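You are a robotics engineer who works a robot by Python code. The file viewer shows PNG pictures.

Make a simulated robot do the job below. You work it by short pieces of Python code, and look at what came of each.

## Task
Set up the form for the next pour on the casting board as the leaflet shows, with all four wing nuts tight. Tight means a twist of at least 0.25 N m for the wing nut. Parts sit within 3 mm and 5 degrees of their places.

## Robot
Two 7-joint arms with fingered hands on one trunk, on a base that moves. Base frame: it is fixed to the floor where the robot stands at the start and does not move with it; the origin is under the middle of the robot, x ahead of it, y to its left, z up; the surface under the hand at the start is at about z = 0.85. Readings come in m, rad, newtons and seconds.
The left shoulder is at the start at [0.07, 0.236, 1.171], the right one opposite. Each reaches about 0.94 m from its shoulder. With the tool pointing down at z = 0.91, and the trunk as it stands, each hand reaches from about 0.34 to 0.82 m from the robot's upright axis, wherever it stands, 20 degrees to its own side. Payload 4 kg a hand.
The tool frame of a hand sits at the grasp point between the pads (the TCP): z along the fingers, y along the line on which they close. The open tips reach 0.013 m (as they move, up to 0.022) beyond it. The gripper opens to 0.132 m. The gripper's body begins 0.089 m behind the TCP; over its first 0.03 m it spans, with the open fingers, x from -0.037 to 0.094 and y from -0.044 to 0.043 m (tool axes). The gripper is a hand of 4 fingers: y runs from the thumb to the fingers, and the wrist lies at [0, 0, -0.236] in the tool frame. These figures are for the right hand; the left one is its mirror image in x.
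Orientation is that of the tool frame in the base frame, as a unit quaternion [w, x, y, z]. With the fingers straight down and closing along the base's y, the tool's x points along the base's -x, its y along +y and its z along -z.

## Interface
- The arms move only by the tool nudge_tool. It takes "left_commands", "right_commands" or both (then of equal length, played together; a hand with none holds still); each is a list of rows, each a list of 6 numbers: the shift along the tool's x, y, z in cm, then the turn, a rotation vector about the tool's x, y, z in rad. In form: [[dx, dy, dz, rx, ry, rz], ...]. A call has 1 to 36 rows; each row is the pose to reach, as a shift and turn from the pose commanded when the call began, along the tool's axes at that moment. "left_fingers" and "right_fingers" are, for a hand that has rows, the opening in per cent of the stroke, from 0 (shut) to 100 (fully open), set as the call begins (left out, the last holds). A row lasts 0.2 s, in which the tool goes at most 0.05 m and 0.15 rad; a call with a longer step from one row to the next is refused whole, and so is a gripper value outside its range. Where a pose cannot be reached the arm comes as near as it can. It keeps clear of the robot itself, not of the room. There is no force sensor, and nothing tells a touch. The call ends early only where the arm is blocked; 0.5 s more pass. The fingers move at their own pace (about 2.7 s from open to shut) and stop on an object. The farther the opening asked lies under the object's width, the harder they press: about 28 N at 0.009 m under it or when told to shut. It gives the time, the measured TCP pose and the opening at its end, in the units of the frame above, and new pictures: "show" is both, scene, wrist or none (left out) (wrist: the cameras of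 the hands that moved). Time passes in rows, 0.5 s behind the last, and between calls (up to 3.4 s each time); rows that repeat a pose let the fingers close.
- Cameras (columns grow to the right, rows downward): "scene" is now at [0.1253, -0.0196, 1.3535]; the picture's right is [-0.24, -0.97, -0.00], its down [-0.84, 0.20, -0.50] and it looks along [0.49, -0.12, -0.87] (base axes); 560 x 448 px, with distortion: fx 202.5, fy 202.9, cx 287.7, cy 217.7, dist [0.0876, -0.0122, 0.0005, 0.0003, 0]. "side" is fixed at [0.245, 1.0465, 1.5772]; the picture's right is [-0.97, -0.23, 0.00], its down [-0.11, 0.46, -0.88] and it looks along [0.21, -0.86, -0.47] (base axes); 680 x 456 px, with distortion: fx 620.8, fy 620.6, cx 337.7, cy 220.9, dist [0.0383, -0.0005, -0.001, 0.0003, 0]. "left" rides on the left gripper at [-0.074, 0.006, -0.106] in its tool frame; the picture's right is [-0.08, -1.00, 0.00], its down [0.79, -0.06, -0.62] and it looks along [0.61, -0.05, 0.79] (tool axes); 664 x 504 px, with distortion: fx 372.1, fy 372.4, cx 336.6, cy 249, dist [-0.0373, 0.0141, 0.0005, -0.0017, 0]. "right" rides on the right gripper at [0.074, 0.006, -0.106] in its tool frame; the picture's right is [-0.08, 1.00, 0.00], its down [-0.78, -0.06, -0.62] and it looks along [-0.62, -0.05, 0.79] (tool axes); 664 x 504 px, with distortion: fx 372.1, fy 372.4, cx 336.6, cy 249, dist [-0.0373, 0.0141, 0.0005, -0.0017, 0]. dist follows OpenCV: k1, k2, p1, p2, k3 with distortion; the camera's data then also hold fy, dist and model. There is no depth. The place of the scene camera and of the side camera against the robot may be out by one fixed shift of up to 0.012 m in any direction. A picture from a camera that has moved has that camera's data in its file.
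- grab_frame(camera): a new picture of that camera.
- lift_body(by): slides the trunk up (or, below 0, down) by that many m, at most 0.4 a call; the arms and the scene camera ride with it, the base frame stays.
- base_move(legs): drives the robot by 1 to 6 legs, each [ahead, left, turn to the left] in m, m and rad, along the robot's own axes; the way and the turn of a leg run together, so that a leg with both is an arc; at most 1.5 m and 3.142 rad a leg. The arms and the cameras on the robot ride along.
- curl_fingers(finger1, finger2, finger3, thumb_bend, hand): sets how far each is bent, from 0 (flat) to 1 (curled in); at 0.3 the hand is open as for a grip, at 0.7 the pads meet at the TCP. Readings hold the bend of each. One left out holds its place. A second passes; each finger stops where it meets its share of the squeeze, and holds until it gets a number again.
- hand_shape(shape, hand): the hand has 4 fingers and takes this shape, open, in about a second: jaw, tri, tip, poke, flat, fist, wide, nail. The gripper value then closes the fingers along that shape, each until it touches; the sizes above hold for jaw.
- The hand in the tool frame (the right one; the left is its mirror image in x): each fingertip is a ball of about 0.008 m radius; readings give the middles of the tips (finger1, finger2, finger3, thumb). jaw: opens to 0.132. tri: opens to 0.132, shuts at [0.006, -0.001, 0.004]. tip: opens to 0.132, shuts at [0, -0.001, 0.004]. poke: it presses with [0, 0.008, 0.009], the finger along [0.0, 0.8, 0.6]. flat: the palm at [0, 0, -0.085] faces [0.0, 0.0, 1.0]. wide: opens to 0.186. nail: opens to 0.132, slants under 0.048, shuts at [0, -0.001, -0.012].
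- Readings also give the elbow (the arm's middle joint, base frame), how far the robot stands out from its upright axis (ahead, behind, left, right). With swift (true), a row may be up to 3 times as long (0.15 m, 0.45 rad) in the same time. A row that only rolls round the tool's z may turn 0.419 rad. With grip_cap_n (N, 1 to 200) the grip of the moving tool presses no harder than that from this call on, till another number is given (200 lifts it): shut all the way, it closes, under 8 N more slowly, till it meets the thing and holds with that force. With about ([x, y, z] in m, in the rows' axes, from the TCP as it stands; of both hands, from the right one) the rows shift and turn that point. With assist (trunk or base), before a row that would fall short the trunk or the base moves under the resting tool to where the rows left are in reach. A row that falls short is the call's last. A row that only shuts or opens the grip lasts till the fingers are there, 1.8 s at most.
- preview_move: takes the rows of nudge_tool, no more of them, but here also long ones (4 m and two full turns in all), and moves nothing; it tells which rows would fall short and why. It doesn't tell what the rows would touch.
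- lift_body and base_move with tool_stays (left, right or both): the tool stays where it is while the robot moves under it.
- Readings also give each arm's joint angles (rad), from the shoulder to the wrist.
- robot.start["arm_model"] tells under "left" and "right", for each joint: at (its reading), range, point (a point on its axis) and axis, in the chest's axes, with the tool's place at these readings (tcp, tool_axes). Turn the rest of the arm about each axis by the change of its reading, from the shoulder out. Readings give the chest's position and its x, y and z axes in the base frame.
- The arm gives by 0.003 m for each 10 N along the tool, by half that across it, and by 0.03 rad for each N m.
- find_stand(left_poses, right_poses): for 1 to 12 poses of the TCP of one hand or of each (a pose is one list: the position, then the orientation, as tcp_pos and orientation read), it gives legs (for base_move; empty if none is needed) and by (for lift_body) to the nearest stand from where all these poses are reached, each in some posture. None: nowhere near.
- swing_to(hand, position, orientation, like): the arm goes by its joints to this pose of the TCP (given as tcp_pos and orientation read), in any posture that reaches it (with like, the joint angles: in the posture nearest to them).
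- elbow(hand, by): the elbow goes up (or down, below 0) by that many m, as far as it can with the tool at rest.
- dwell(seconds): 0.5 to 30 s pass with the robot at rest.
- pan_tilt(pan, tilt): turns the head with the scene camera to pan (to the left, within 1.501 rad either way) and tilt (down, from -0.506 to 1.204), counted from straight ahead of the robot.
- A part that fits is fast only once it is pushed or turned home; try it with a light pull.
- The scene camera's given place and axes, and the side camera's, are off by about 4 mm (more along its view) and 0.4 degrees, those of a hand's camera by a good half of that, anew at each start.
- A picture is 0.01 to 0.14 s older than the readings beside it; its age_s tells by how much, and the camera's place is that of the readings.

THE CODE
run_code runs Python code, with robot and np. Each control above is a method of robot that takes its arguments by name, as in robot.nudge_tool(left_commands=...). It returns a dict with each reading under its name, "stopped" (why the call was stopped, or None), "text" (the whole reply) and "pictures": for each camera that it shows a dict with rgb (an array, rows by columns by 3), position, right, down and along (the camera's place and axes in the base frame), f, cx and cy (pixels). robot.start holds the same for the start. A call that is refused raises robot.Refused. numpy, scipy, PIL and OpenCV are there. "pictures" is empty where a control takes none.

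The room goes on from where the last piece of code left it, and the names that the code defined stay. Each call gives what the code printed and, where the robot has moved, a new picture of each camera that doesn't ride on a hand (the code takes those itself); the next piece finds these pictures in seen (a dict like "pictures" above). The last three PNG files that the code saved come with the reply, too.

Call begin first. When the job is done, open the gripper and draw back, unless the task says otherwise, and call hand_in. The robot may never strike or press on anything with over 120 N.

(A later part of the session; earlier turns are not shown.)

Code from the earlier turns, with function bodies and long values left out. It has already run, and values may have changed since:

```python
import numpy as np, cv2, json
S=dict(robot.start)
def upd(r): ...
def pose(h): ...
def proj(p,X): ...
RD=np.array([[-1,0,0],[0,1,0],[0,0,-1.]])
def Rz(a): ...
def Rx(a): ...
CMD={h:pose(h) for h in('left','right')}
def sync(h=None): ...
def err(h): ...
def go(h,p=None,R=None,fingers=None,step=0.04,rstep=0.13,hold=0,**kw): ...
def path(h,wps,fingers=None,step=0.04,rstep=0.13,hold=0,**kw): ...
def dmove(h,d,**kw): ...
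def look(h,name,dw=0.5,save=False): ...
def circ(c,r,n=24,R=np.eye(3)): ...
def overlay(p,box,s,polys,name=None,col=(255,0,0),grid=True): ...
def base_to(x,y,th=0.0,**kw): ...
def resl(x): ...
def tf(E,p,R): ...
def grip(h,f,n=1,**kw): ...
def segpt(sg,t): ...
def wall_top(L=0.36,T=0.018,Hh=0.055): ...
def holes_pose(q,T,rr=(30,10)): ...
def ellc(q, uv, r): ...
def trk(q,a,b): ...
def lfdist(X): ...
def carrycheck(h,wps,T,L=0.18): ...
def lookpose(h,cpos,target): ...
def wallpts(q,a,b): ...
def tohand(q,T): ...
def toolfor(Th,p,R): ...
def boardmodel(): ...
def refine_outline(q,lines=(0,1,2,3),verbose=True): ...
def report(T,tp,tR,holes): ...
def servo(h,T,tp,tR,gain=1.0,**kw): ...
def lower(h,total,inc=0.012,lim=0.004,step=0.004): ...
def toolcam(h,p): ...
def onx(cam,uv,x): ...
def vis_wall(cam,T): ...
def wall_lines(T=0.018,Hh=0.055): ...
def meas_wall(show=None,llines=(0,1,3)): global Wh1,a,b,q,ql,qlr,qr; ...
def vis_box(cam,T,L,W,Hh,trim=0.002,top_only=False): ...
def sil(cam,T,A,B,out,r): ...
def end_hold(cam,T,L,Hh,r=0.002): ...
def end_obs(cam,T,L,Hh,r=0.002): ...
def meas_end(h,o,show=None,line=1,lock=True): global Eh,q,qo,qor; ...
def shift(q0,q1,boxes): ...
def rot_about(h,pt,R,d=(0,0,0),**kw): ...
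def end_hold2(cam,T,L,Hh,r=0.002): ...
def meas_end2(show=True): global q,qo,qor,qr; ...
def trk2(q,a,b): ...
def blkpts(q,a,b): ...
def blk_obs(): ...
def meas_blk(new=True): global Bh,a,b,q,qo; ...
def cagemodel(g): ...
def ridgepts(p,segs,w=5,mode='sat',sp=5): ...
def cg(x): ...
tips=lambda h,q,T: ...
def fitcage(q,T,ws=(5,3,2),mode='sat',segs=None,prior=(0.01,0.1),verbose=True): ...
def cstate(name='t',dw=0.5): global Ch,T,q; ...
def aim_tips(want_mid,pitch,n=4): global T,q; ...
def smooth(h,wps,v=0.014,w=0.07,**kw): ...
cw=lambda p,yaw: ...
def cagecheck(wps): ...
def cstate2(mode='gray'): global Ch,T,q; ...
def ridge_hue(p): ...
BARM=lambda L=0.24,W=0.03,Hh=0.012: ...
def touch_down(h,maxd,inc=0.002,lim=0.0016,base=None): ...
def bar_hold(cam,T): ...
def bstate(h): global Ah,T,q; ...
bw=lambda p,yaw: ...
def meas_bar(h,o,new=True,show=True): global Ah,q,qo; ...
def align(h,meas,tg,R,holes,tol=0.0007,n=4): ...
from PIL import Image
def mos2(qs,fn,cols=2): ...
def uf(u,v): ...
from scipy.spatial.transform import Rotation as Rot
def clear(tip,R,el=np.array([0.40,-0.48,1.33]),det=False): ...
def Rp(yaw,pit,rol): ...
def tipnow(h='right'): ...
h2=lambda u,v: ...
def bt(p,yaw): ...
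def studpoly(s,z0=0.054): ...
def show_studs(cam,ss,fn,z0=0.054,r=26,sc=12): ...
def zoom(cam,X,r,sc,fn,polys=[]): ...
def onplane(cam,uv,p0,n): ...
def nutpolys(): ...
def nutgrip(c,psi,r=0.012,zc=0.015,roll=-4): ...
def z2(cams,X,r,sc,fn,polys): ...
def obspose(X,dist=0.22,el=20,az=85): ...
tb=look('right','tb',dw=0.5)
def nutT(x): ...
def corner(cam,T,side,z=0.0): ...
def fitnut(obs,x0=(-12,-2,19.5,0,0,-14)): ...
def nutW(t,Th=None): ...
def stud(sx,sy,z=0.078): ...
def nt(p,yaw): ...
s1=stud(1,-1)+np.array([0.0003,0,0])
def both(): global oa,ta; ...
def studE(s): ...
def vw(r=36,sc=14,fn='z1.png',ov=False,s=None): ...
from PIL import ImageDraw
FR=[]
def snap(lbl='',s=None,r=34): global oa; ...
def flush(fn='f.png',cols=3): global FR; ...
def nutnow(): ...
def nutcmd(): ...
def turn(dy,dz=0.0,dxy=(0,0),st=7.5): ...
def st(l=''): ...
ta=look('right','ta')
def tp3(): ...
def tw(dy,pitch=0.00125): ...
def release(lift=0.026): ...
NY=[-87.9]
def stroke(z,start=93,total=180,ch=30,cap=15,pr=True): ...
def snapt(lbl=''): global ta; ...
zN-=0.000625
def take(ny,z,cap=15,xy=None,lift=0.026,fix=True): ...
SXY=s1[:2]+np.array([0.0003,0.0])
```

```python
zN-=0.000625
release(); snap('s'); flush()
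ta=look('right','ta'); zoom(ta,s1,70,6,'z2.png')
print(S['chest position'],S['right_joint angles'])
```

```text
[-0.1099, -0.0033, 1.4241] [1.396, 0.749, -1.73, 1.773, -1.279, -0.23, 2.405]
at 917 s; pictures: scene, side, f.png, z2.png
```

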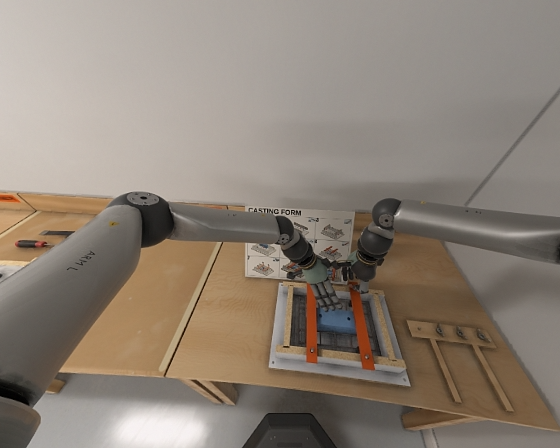

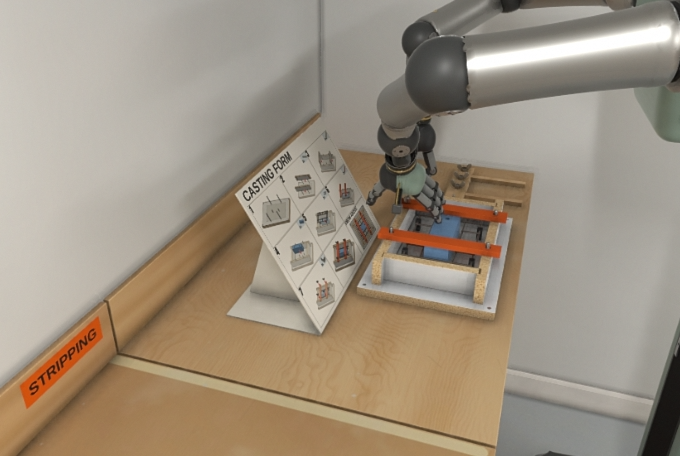

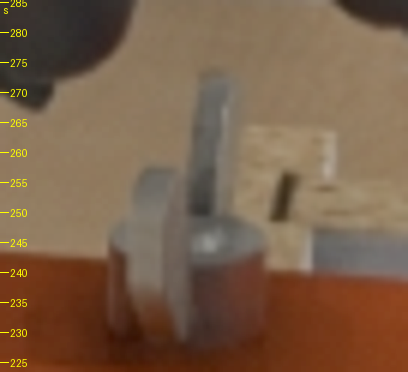

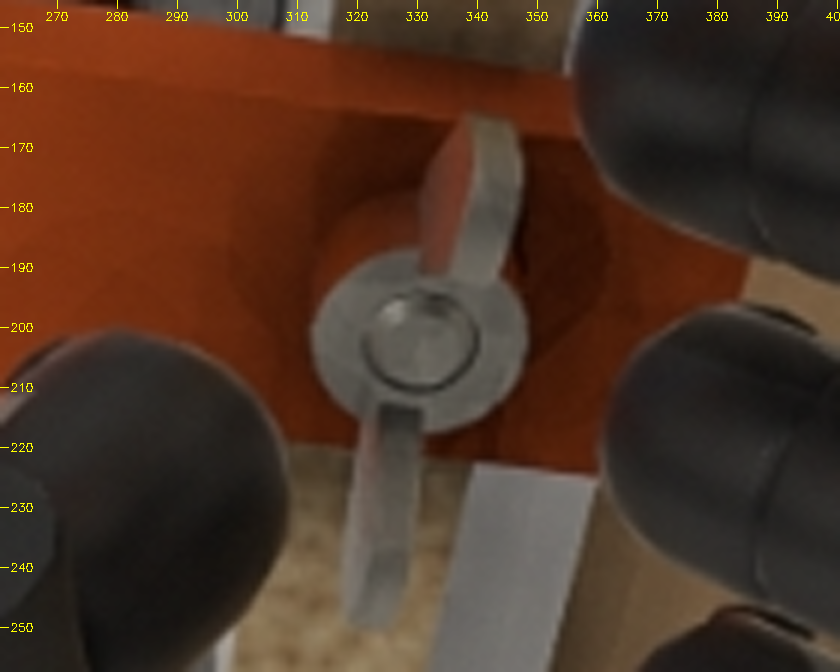

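```python
import cv2
from scipy.ndimage import map_coordinates, gaussian_filter
from scipy.optimize import minimize
def densify(P,n):
    d=np.r_[0,np.cumsum(np.linalg.norm(np.diff(P,axis=0),axis=1))]; t=np.linspace(0,d[-1],n)
    return np.c_[[np.interp(t,d,P[:,i]) for i in range(P.shape[1])]].T
WT=densify(np.array([(6.4,9.3),(11.5,19),(13.5,21.1),(17,21.5),(19.3,20.6)])/1000,14)
EDG=[circ(np.array([0,0,0.009]),0.008,n=36),circ(np.array([0,0,0.009]),0.00425,n=24)]
for s_ in (-1,1):
    for y_ in (-0.0015,0.0015): EDG.append(np.c_[s_*WT[:,0],np.full(len(WT),y_),WT[:,1]])
def nutfit(cam,c,y0,span=25,show=None):
    im=cam['rgb'].astype(float); G=[(gaussian_filter(im[...,k],0.8,order=(0,1)),gaussian_filter(im[...,k],0.8,order=(1,0))) for k in range(3)]
    ln=np.cumsum([0]+[len(e) for e in EDG]); A=np.vstack(EDG)
    def sc(x):
        W=A@Rz(x[2]).T+c+np.array([x[0],x[1],0])/1000
        uv=np.array(proj(cam,W)).reshape(-1,2); t=np.vstack([np.gradient(uv[ln[i]:ln[i+1]],axis=0) for i in range(len(EDG))])
        t/=np.linalg.norm(t,axis=1,keepdims=True)+1e-9; co=[uv[:,1],uv[:,0]]
        g=np.sqrt(sum((map_coordinates(gx,co,order=1)*t[:,1]-map_coordinates(gy,co,order=1)*t[:,0])**2 for gx,gy in G))
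        return np.sqrt(g)
    best=max(((sc((dx,dy,y0))[:ln[2]].mean(),dx,dy) for dx in np.arange(-3,3.1,0.5) for dy in np.arange(-3,3.1,0.5)))
    b2=max((sc((best[1],best[2],y))[ln[2]:].mean(),y) for y in np.arange(y0-span,y0+span+0.1,1.5))
    r=minimize(lambda x:-sc(x).mean(),[best[1],best[2],b2[1]],method='Nelder-Mead',options=dict(initial_simplex=np.array([best[1],best[2],b2[1]])+np.array([[0,0,0],[.3,0,0],[0,.3,0],[0,0,1.]]),xatol=0.02,fatol=1e-4))
    T=(c+np.array([r.x[0],r.x[1],0])/1000,Rz(r.x[2]))
    if show: zoom(cam,c+np.array([0,0,0.01]),60,5,show,tf(EDG,*T))
    return T[0],r.x[2],-r.fun
zb=stud(1,-1,0.066)[2]
print(nutfit(ta,np.r_[s1[:2],zb],-95,show='z2.png'), s1)
```

```text
(array([ 0.3949, -0.2319,  0.934 ]), np.float64(-99.0682436350889), np.float64(3.9461344111797256)) [ 0.3948 -0.2299  0.946 ]
at 917 s; pictures: z2.png
```

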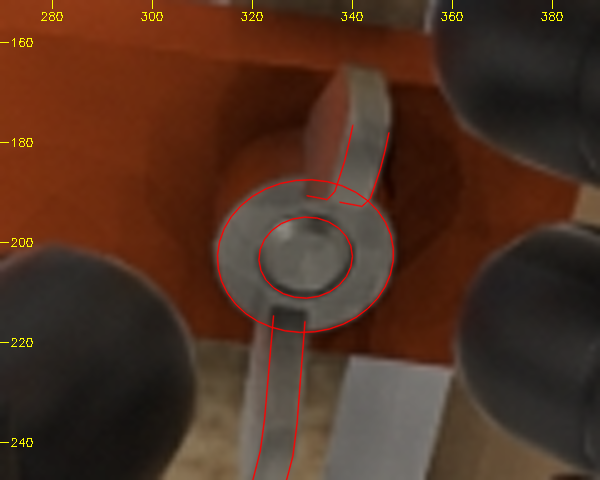

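```python
take(82,zN+0.0005); print('grip',tp3()); snapt('0')
for k in range(12):
    tw(-15); t=tp3()
    print('  ',NY[0],t,np.round((nutnow()[0]-nutcmd()[0])*1000,1),np.round(err('right')[1][2],2),S['stopped'] or '')
    if k%3==2: snapt(str(NY[0]))
    if t[1]-t[0]>-3.5 or S['stopped']: break
snapt(str(NY[0])); flush('g.png')
```

```text
e [-0.3  0.7  1.3]
grip [11.5, 4.3, -6.6]
   67 [11.5, 4.9, -5.8] [-0.2  1.3  0.6] 0.09 
   52 [11.5, 3.9, -5.8] [ 0.  -0.3  2. ] -0.26 
   37 [11.5, 3.9, -5.8] [0.8 0.8 1.5] -0.06 
   22 [11.5, 3.9, -5.8] [0.3 0.9 0.6] 0.05 
   7 [11.5, 3.9, -5.8] [ 0.6 -0.1  1.2] -0.19 
   -8 [11.5, 3.9, -5.8] [ 0.6 -0.7  1.2] 0.15 
   -23 [10.3, 5.0, -5.8] [ 1.4 -0.5  0.3] -0.11 
   -38 [10.3, 4.8, -5.8] [-1.2 -1.4  2.2] 0.15 
   -53 [10.3, 5.7, -5.8] [-1.  -0.6  0.6] 0.22 
   -68 [9.4, 5.7, -7.2] [-2.1  0.   1.5] 0.59 
   -83 [8.8, 7.4, -7.2] [-2.2  0.4  2.2] 0.3
at 937 s; pictures: scene, side, g.png
```

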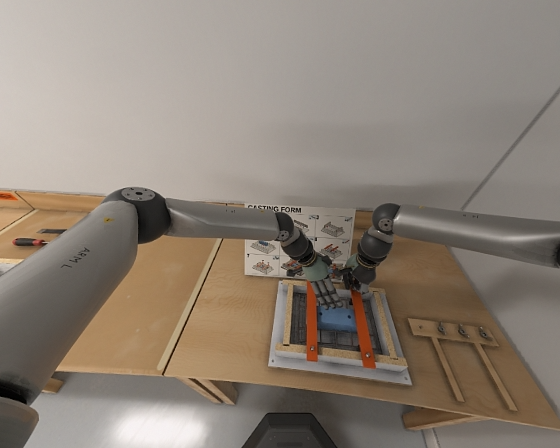

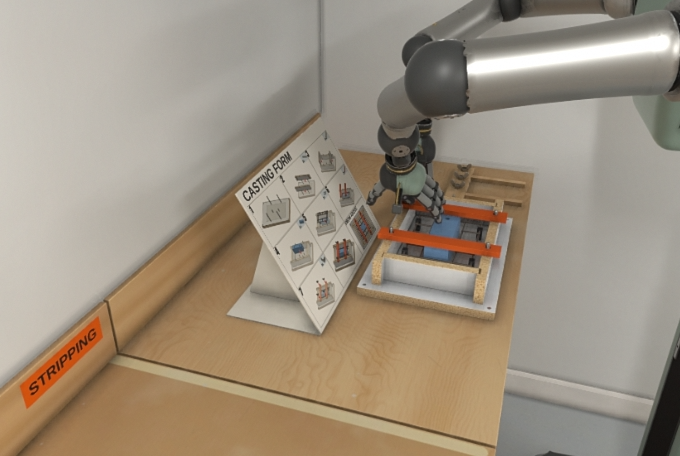

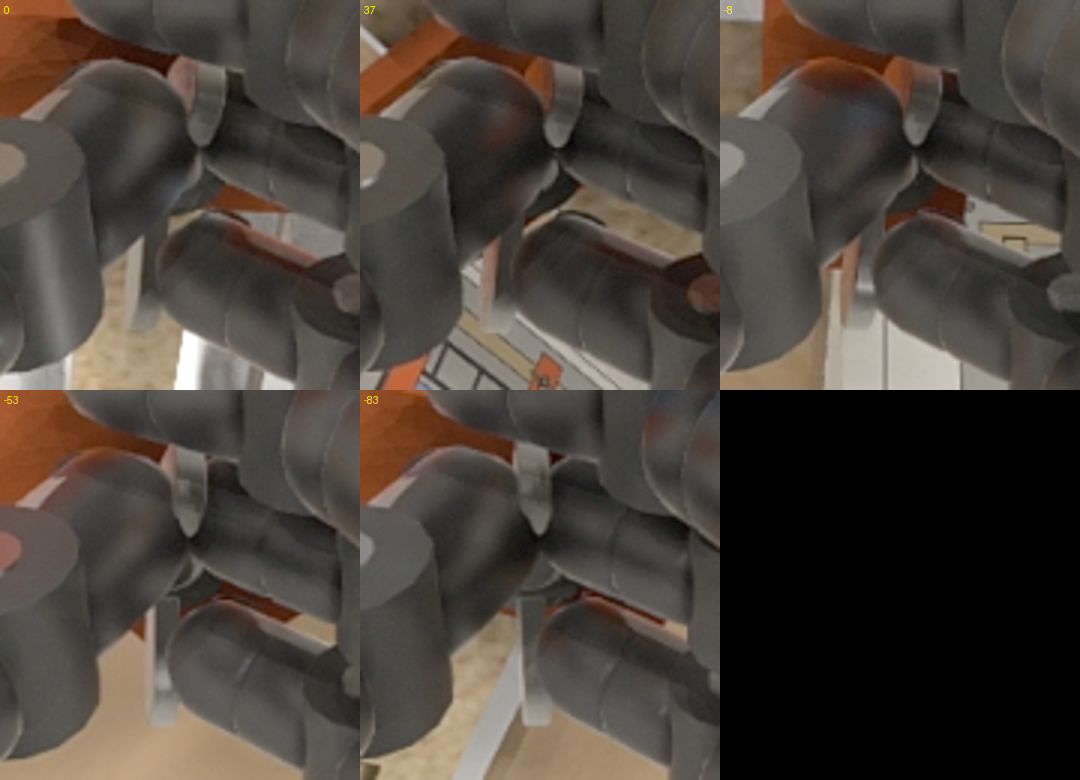

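```python
def state():
    upd(robot.dwell(seconds=0.6))
    return dict(q=np.array(S['right_joint angles']),p=pose('right')[0].copy(),R=pose('right')[1].copy(),f=np.array(S['right_fingertips']),ch=np.array(S['chest position']))
A=state(); ca=look('right','ca')
upd(robot.nudge_tool(right_commands=[[0]*6],right_fingers=14))
B=state(); cb=look('right','cb')
print(A['q'],B['q'],np.round(A['q']-B['q'],3))
print('dp tool',np.round(B['R'].T@(A['p']-B['p'])*1000,1),'rot',np.round(Rot.from_matrix(B['R'].T@A['R']).as_rotvec(),4),A['ch'],B['ch'])
mos2([ca,cb],'m.png')
print(nutfit(cb,np.r_[s1[:2],zb],-75,show='z2.png'))
```

```text
[ 1.375  0.749 -1.745  1.754 -1.243 -0.234  2.199] [ 1.375  0.749 -1.744  1.752 -1.239 -0.234  2.201] [ 0.     0.    -0.001  0.002 -0.004  0.    -0.002]
dp tool [ 0.7 -3.   0.2] rot [ 0.0049 -0.0033 -0.0045] [-0.1115 -0.0046  1.4116] [-0.1106 -0.0038  1.4111]
(array([ 0.396, -0.232,  0.934]), np.float64(-72.97174028542835), np.float64(3.8671255554438284))
at 941 s; pictures: scene, side, m.png, z2.png
```

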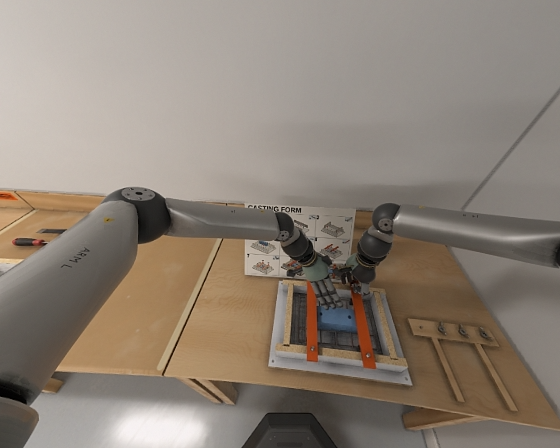

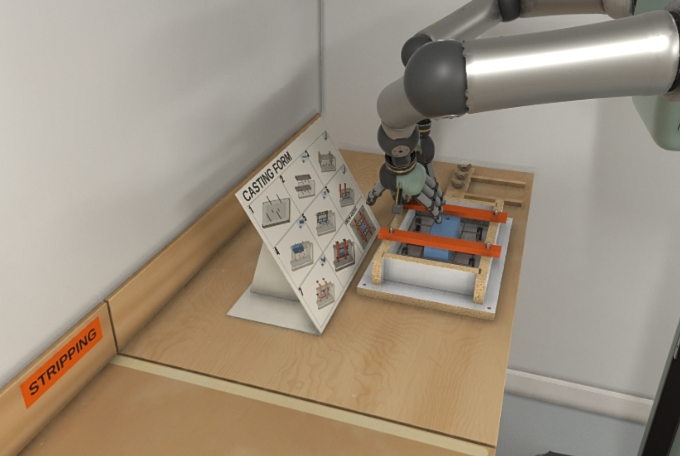

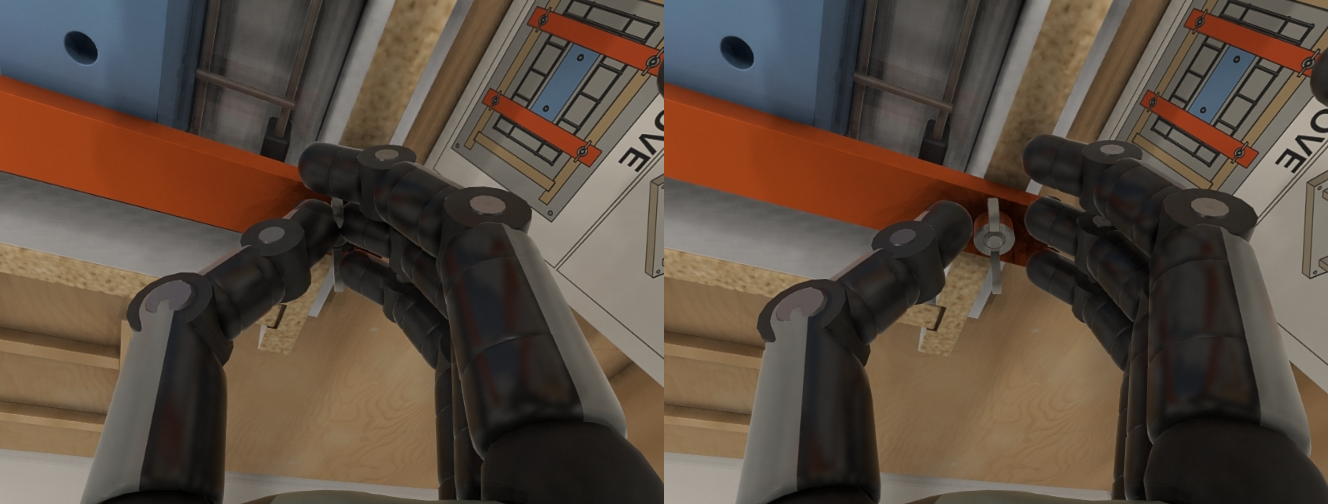

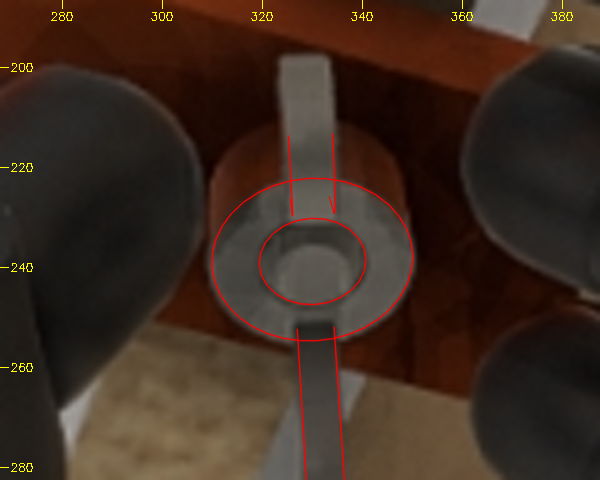

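```python
RT=RD@Rx(-2)
def hover_to(ny,p,R):
    pass
def wpose(c,hy,r=0.016,y=-0.008,zc=0.015):
    # c: nut bottom centre; thumb ball centre at height zc
    R=Rz(hy)@RT
    return np.array(c)+np.array([0,0,zc])-R@np.array([-r,y,0.0035]),R
def swingyaw(p,hy0,hy1,R0=RT):
    n=int(np.ceil(abs(hy1-hy0)/8))+1; p0=CMD['right'][0].copy()
    path('right',[(p0+(p-p0)*k/n,Rz(hy0+(hy1-hy0)*k/n)@R0) for k in range(1,n+1)],rstep=0.149,verbose=False)
def readnut(c,y0,span=25,show=None,dw=0.5):
    global ta
    ta=look('right','ta',dw=dw)
    cc,y,s=nutfit(ta,c,y0,span,show)
    ct=ta['tR'].T@(cc+np.array([0,0,0.009])-ta['tp'])
    return cc,y,s,ct
cN=np.array([0.3952,-0.2305,0.9352])
dmove('right',[0,0,0.026],step=0.007,verbose=False)
upd(robot.nudge_tool(right_commands=[[0]*6],right_fingers=36))
pw,Rw=wpose(cN,107-18)
swingyaw(pw+np.array([0,0,0.026]),-70,89)
print(readnut(cN,107,show='z1.png'))
go('right',pw,Rw,step=0.007)
r0=readnut(cN,107,show='z2.png'); print(r0,S['right_fingertips'],S['right_bend'])
```

```text
(array([ 0.3971, -0.2284,  0.9352]), np.float64(106.43613315292794), np.float64(3.672908887219146), array([-0.0154, -0.0122,  0.0377]))
right at [0.3856, -0.2448, 0.9581] err [-1.4  1.6  4.1] [0.23 0.19 0.02] w 0.0466 t 949.1
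(array([ 0.3967, -0.2303,  0.9352]), np.float64(106.11545054552832), np.float64(3.518208308653287), array([-0.0145, -0.0111,  0.0136])) [[0.0231, 0.0316, 0.0044], [0.0006, 0.0308, 0.0059], [-0.0229, 0.0318, 0.005], [0.0003, -0.0337, 0.0044]] [0.56, 0.56, 0.56, 0.56]
at 950 s; pictures: scene, side, z1.png, z2.png
```

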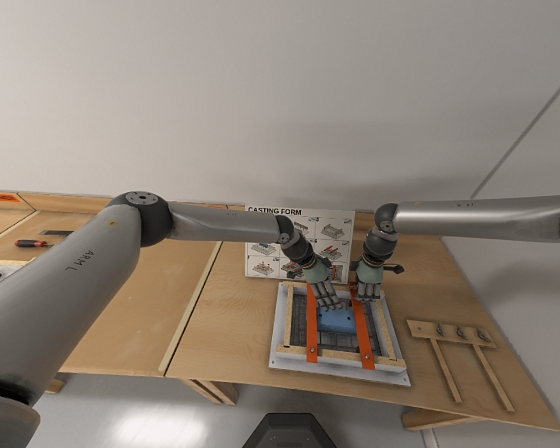

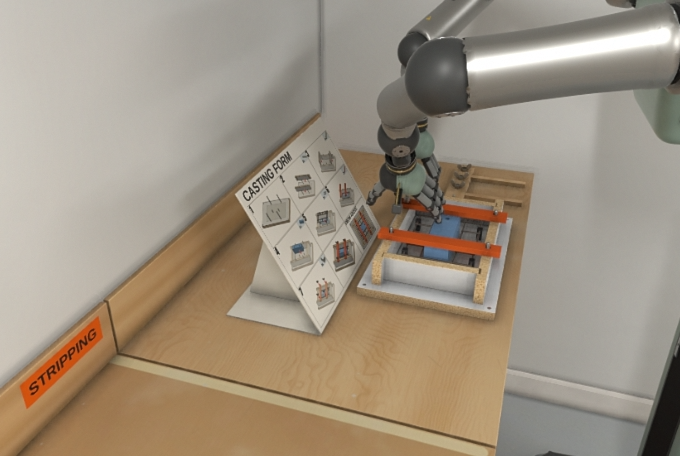

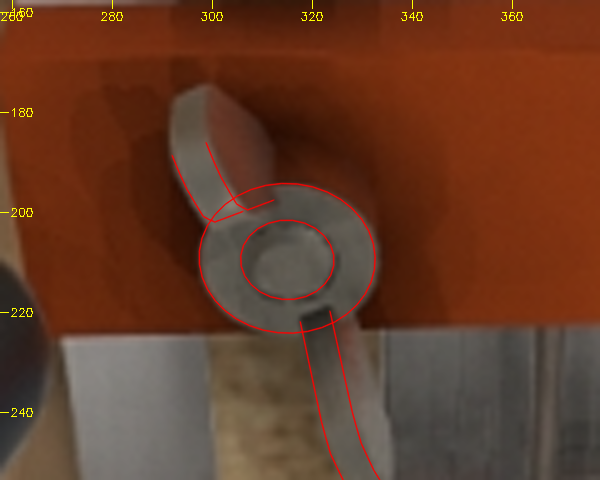

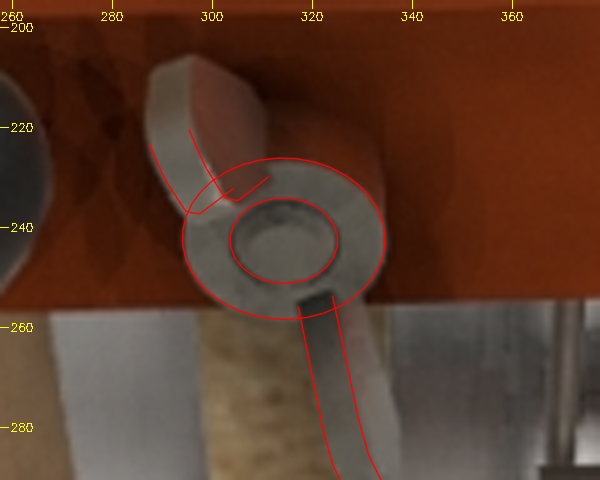

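```python
def fixpos(ct,want=(-0.016,-0.008,0.0095)):
    d=pose('right')[1]@(ct-np.array(want)); dmove('right',d,step=0.005,verbose=False); return d
fixpos(r0[3]); r0=readnut(cN,106); print(np.round(r0[3]*1000,1),r0[1],pose('right')[0])
def thumbpush(cap,y0,bend=0.73):
    upd(robot.nudge_tool(right_commands=[[0]*6],grip_cap_n=cap))
    upd(robot.curl_fingers(thumb_bend=bend,hand='right')); upd(robot.dwell(seconds=1.5))
    r=readnut(cN,y0,show='z2.png')
    print('cap',cap,'nut yaw %.1f'%r[1],'axis',np.round(r[3]*1000,1),'thumb',np.round(np.array(S['right_fingertips'][3])*1000,1),S['right_bend'],np.round(pose('right')[0],4),S['right_joint angles'])
    return r
print(S['right_joint angles'])
r1=thumbpush(15,98)
```

```text
[-16.9  -8.4   6.5] 106.39092632678354 [ 0.3893 -0.2456  0.9509]
[1.585, 0.681, -2.101, 1.681, -1.065, -0.016, -0.569]
cap 15 nut yaw 105.5 axis [-15.2  -3.4   7.8] thumb [  1.1 -14.3   5. ] [0.56, 0.56, 0.56, 0.68] [ 0.3939 -0.2448  0.952 ] [1.587, 0.679, -2.1, 1.677, -1.061, -0.019, -0.569]
at 954 s; pictures: scene, side, z2.png
```

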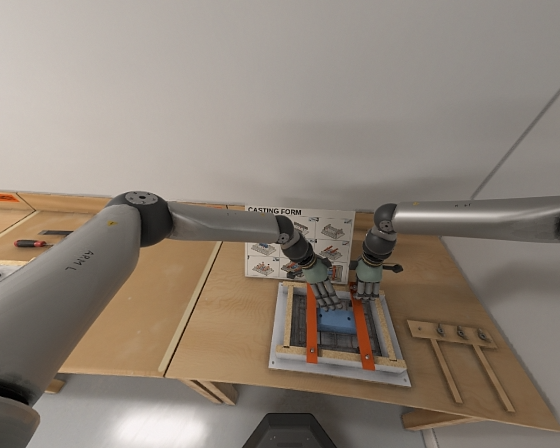

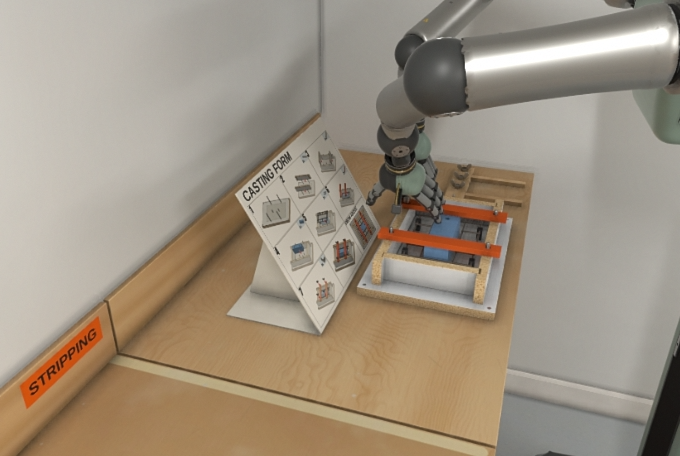

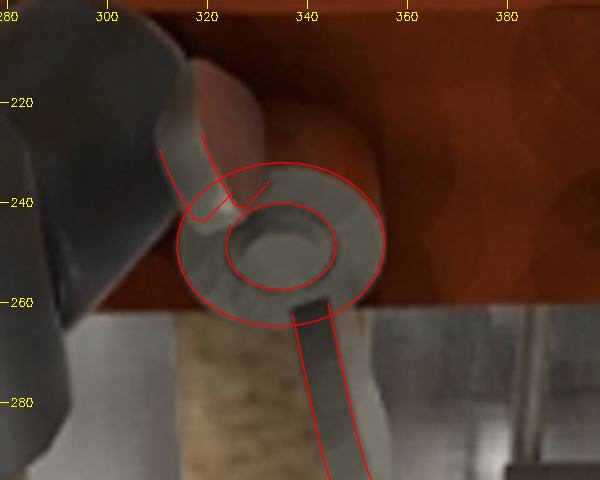

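```python
upd(robot.curl_fingers(thumb_bend=0.5,hand='right'))
r0=readnut(cN,106); print(np.round(r0[3]*1000,1),r0[1])
fixpos(r0[3],(-0.0165,-0.017,0.009)); r0=readnut(cN,106); print(np.round(r0[3]*1000,1),r0[1],pose('right')[0],S['right_fingertips'][3],S['right_joint angles'])
r1=thumbpush(22,98)
r2=thumbpush(28,r1[1]-8)
```

```text
[-16.3  -6.4   7.3] 106.00925713308416
[-15.7 -18.7   9.1] 105.68410406930522 [ 0.3778 -0.2452  0.9539] [-0.0004, -0.0419, 0.0034] [1.587, 0.703, -2.1, 1.73, -1.07, -0.037, -0.548]
cap 22 nut yaw 104.0 axis [-15.4 -12.6  10. ] thumb [ -0.1 -25.5   6.2] [0.56, 0.56, 0.56, 0.64] [ 0.3837 -0.2442  0.9544] [1.592, 0.703, -2.098, 1.728, -1.066, -0.044, -0.548]
cap 28 nut yaw 90.0 axis [-18.3 -11.9  10.2] thumb [ -0.1 -17.6   6.6] [0.56, 0.56, 0.56, 0.67] [ 0.3846 -0.2475  0.9546] [1.59, 0.703, -2.098, 1.726, -1.066, -0.045, -0.548]
at 964 s; pictures: scene, side, z2.png
```

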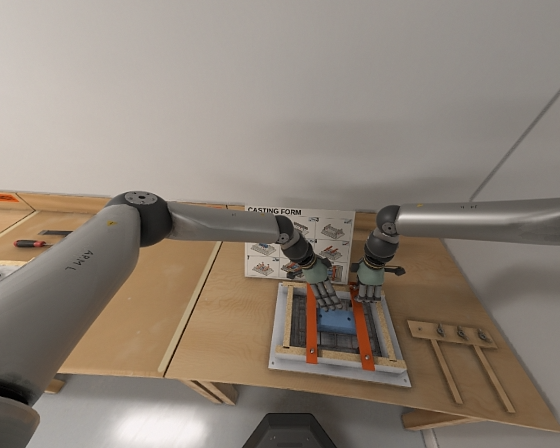

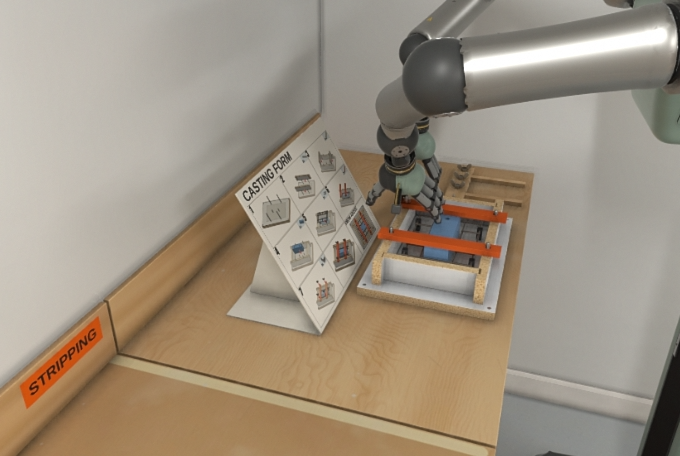

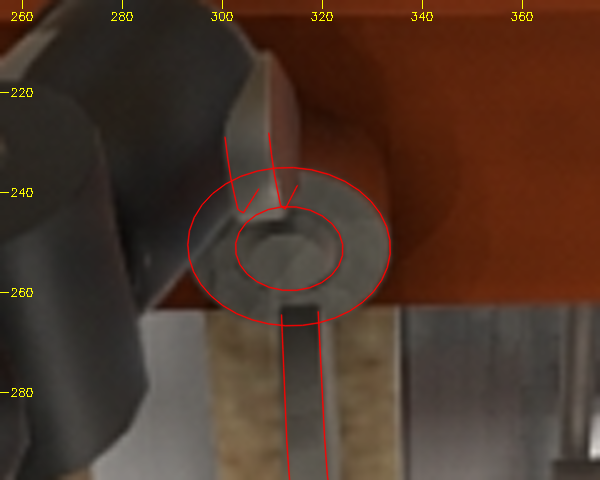

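```python
upd(robot.curl_fingers(thumb_bend=0.5,hand='right'))
r0=readnut(cN,90); print(np.round(r0[3]*1000,1),r0[1]); YAW={'FR':r0[1]}
dmove('right',[0,0,0.035],step=0.008,verbose=False)
upd(robot.nudge_tool(right_commands=[[0]*6],right_fingers=14,grip_cap_n=15))
sync('right')
go('right',np.array([0.34,-0.34,1.0]),Rz(40)@RD@Rx(-4),rstep=0.14)
dmove('left',[0,0.03,0.04],verbose=False)
base_to(-0.15,0.0); sync()
RACK=[None,(np.array([0.2947,-0.4928,0.8625]),-11.0),(np.array([0.2890,-0.5530,0.8625]),3.9),(np.array([0.2837,-0.6128,0.8625]),26.0)]
def overnut(i):
    global bN,yN
    bN,yN=RACK[i]
    pg,Rg=nutgrip(bN,yN)
    go('right',pg+np.array([0,0,0.07]),Rg,rstep=0.14,verbose=False)
    go('right',pg+np.array([0,0,0.024]),Rg,step=0.015,verbose=False)
    r=readnut(bN,yN,span=12,show='z1.png'); print(r,S['right_elbow'])
    return r
r=overnut(1)
```

```text
[-17.1 -19.1   8. ] 90.6903789533477
right at [0.3386, -0.3403, 1.0006] err [-1.4 -0.3  0.6] [-0.41 -0.5  -0.13] w 0.0183 t 971.0
base None [-0.15, -0.0026, 0.003] [0.3064, -0.3389, 1.0002] [0.3542, -0.1034, 1.014]
(array([ 0.2938, -0.4932,  0.8625]), np.float64(-10.93201063624715), np.float64(4.15089033030732), array([-0.0114, -0.0037,  0.0316])) [0.05, -0.5592, 1.3829]
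at 978 s; pictures: scene, side, z1.png
```

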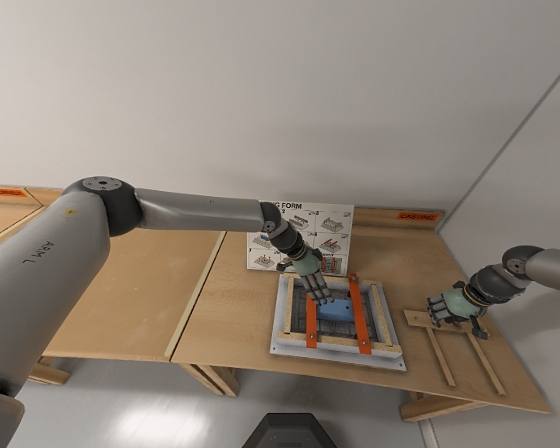

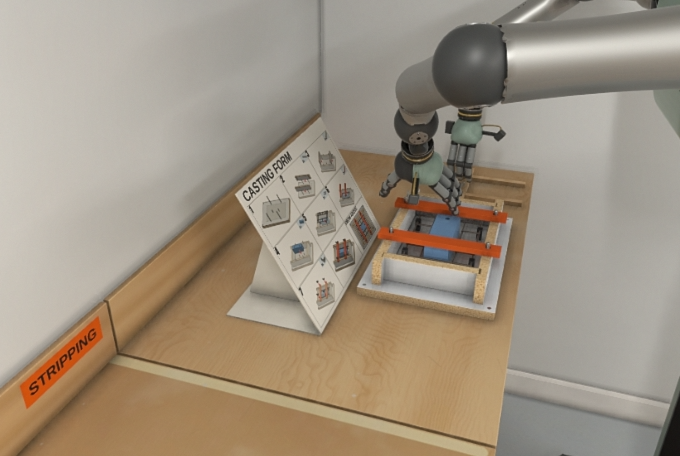

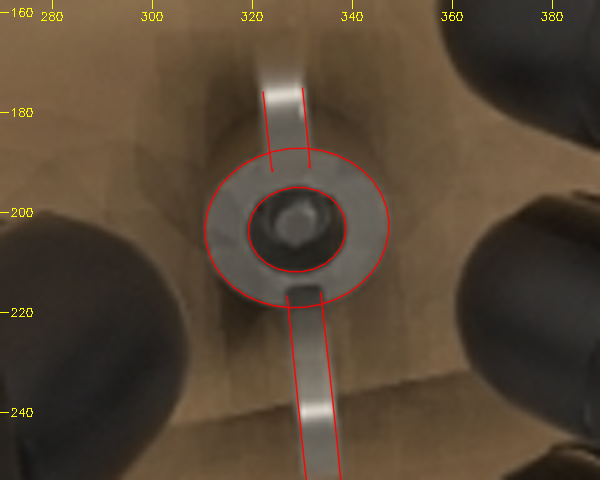

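```python
WANT=(-0.012,-0.0016,0.011)
def picknut(r):
    fixpos(r[3],WANT)
    for k in range(3):
        r=readnut(bN,yN,span=12); e=r[3]-np.array(WANT); print('  in tool',np.round(r[3]*1000,1),round(r[1],1),np.round(pose('right')[0],4))
        if np.abs(e).max()<0.0011: break
        dmove('right',0.8*pose('right')[1]@e,verbose=False)
    grip('right',0,n=2,grip_cap_n=15)
    snapt('grip')
    dmove('right',[0,0,0.016],step=0.004,verbose=False)
    dmove('right',[0,0,0.03],step=0.008,verbose=False)
    snapt('lift'); flush('g.png'); print(S['right_fingertips'])
picknut(r)
```

```text
in tool [-9.9 -1.1 14.7] -10.6 [ 0.2839 -0.4918  0.8862]
  in tool [-12.2  -0.5   9.9] -11.0 [ 0.2819 -0.4912  0.8814]
  in tool [-15.1  -1.5  11.3] -10.6 [ 0.2802 -0.4901  0.8829]
grip None 0.0 [0.74, 0.69, 0.72, 0.72] [[23.2, -1.7, 2.2], [-0.7, 9.1, 4.3], [-22.8, 3.9, 2.9], [-0.3, -6.9, 1.4]] (array([ 2. , -1.6,  1.3]), array([ 0.15,  0.03, -0.02]))
[[0.0239, -0.0052, 0.0018], [0.0002, 0.0084, 0.0046], [-0.0224, 0.0021, 0.0031], [0.0008, -0.0056, 0.0031]]
at 987 s; pictures: scene, side, g.png
```

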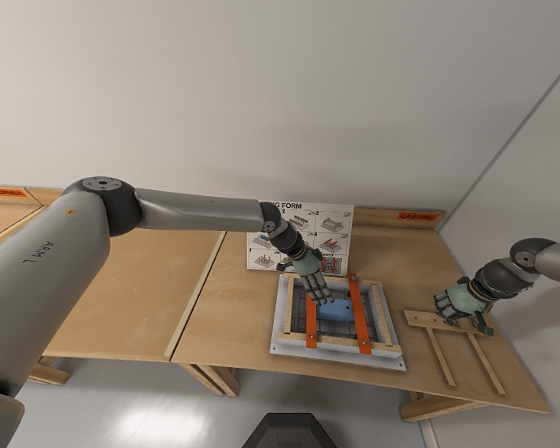

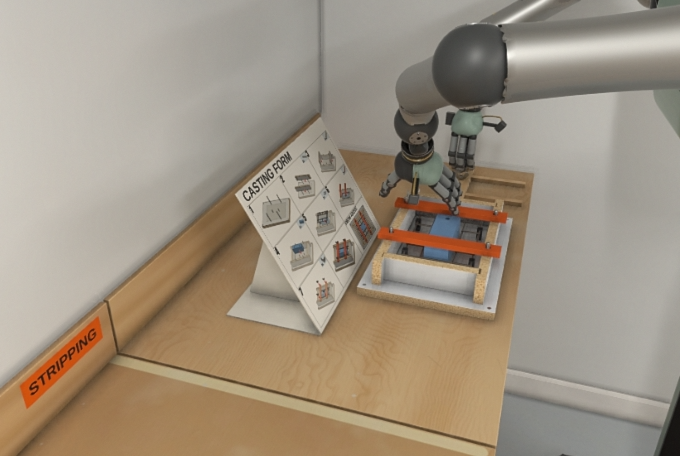

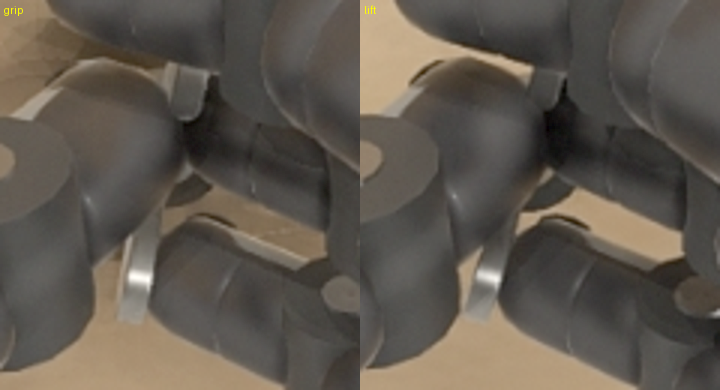

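```python
upd(robot.dwell(seconds=2))
ta=look('right','ta'); print(S['right_fingertips'])
def big(cam,fn,box=(285,175,385,305),sc=7,polys=[]):
    c=dict(cam); c['rgb']=np.clip(255*(cam['rgb']/255.)**0.6*1.1,0,255).astype(np.uint8)
    overlay(c,box,sc,polys,name=fn)
big(ta,'z1.png'); big(tb,'z2.png')
```

```text
[[0.0239, -0.0052, 0.0018], [0.0002, 0.0084, 0.0046], [-0.0232, 0.0021, 0.0044], [0.0008, -0.0056, 0.0031]]
at 990 s; pictures: scene, side, z1.png, z2.png
```

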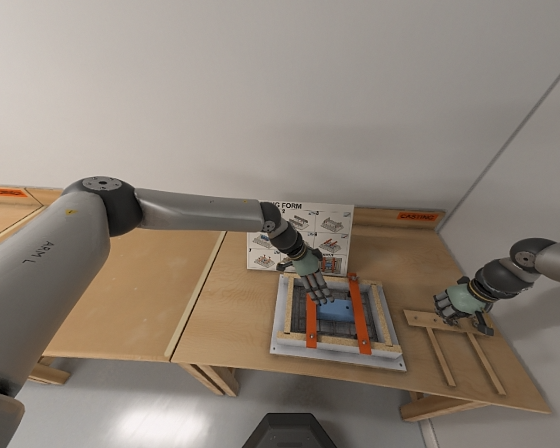

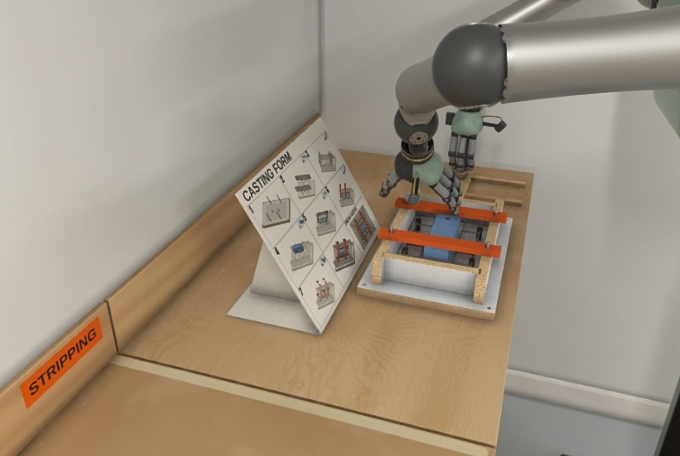

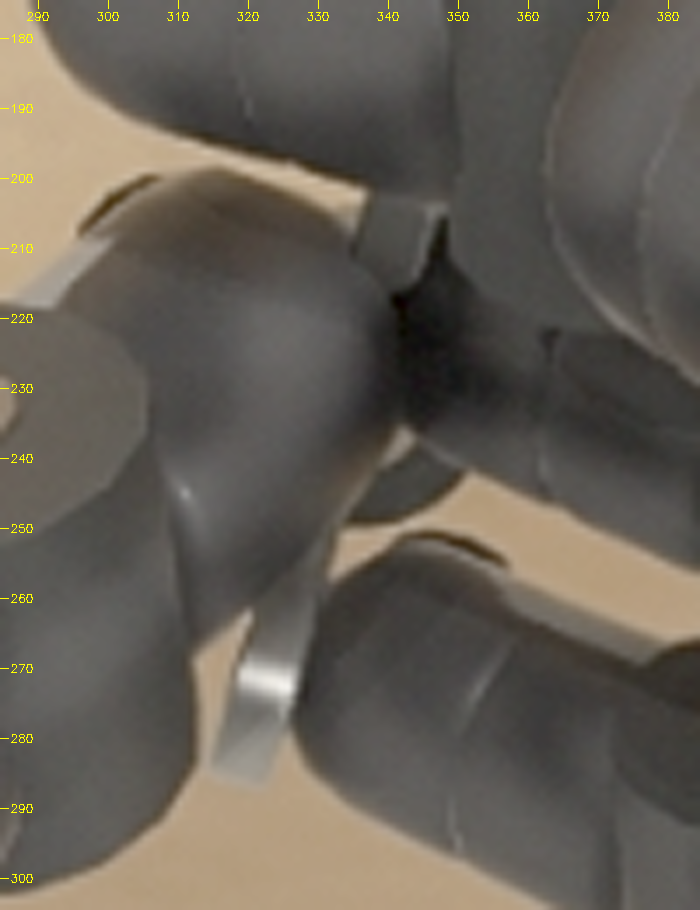

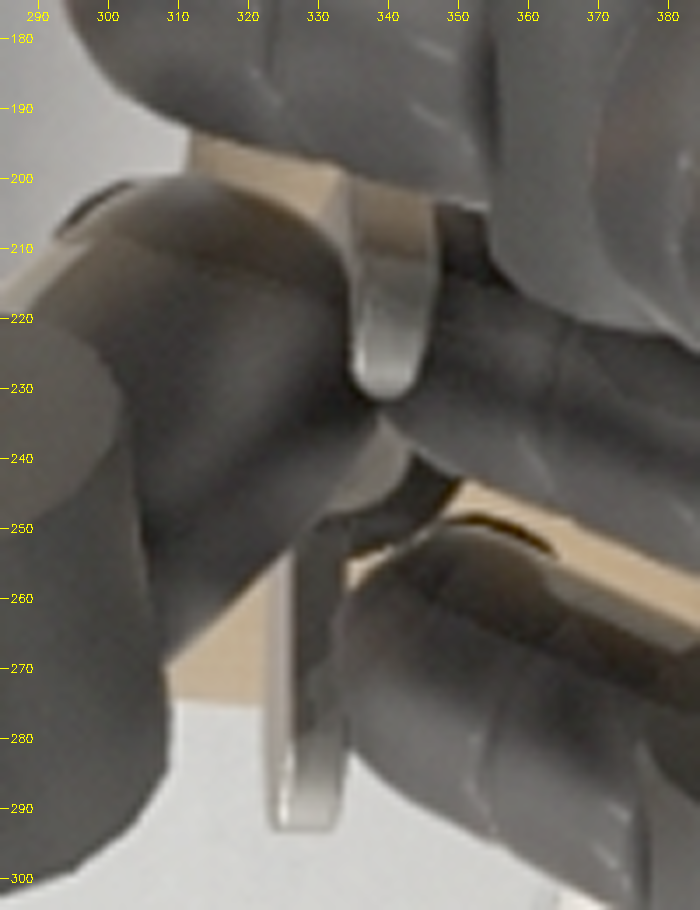

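```python
dmove('right',pose('right')[1]@np.array([0,0.0006,0])+np.array([0,0,-0.032]),step=0.006,verbose=False)
snapt('a')
dmove('right',[0,0,-0.007],step=0.002,verbose=False); snapt('b'); print(pose('right')[0],S['right_fingertips'])
dmove('right',[0,0,-0.006],step=0.002,verbose=False); snapt('c'); print(pose('right')[0],S['right_fingertips'])
flush('g.png')
```

```text
[ 0.285  -0.4886  0.8909] [[0.0239, -0.0052, 0.0018], [-0.0002, 0.0084, 0.0046], [-0.0232, 0.0021, 0.0044], [0.0008, -0.0056, 0.0031]]
[ 0.2834 -0.4874  0.8884] [[0.0239, -0.0052, 0.0018], [-0.0002, 0.0084, 0.0046], [-0.0232, 0.0021, 0.0044], [0.0008, -0.0056, 0.0031]]
at 995 s; pictures: scene, side, g.png
```

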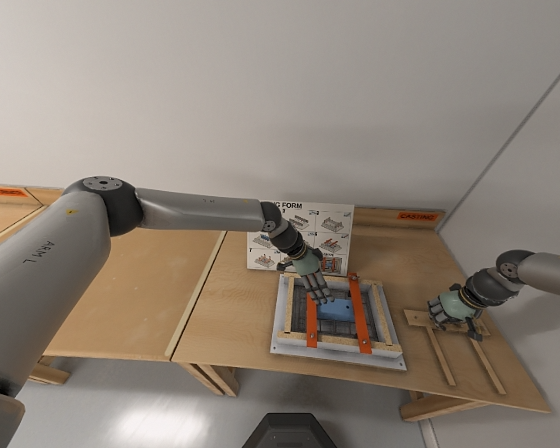

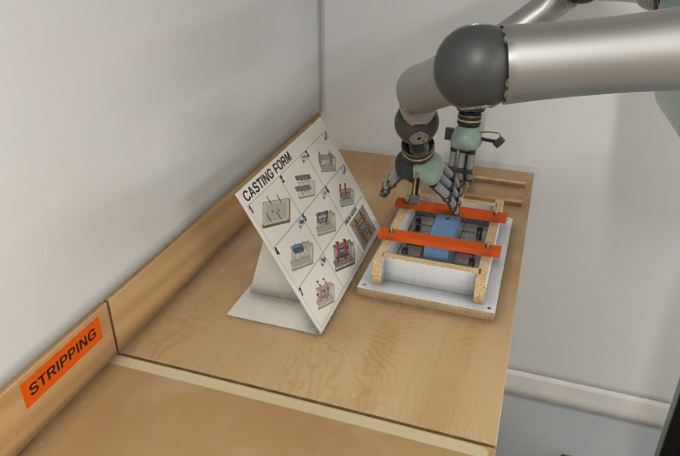

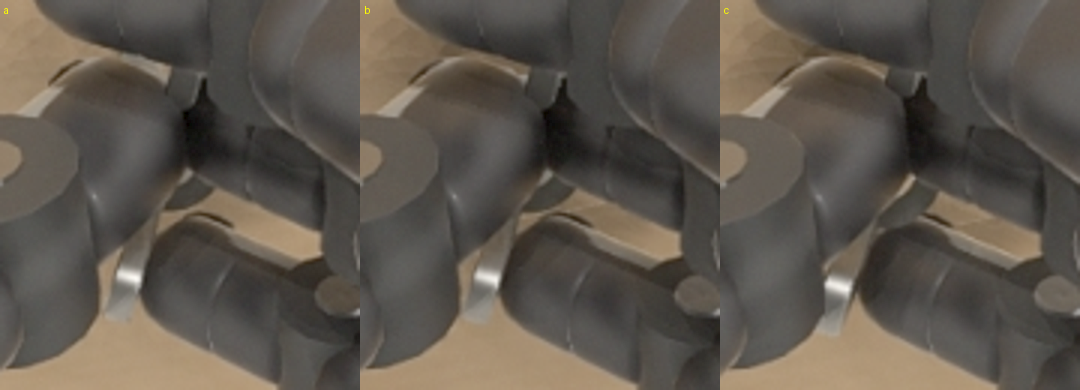

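```python
dmove('right',[0,0,0.004],step=0.002,verbose=False)
print(pose('right')[0])
p=pose('right')[0]; dmove('right',[0.2830-p[0],-0.4898-p[1],0],step=0.002,verbose=False); snapt('a'); print(pose('right')[0])
for k in range(3):
    dmove('right',[0,0,-0.0028],step=0.002,verbose=False); snapt('d%d'%k); print(pose('right')[0],S['right_fingertips'])
flush('g.png',cols=4)
```

```text
[ 0.2837 -0.4872  0.889 ]
[ 0.2847 -0.4895  0.8895]
[ 0.2844 -0.4895  0.889 ] [[0.0239, -0.0052, 0.0018], [-0.0002, 0.0084, 0.0046], [-0.024, 0.0013, 0.0031], [0.0008, -0.0056, 0.0031]]
[ 0.2834 -0.4903  0.887 ] [[0.0239, -0.0052, 0.0018], [-0.0002, 0.0084, 0.0046], [-0.024, 0.0013, 0.0031], [0.0008, -0.0056, 0.0031]]
[ 0.2801 -0.4906  0.8814] [[0.023, -0.0064, 0.0012], [-0.0003, 0.0083, 0.0048], [-0.024, 0.0013, 0.0031], [0.0003, -0.0059, 0.0026]]
at 1000 s; pictures: scene, side, g.png
```

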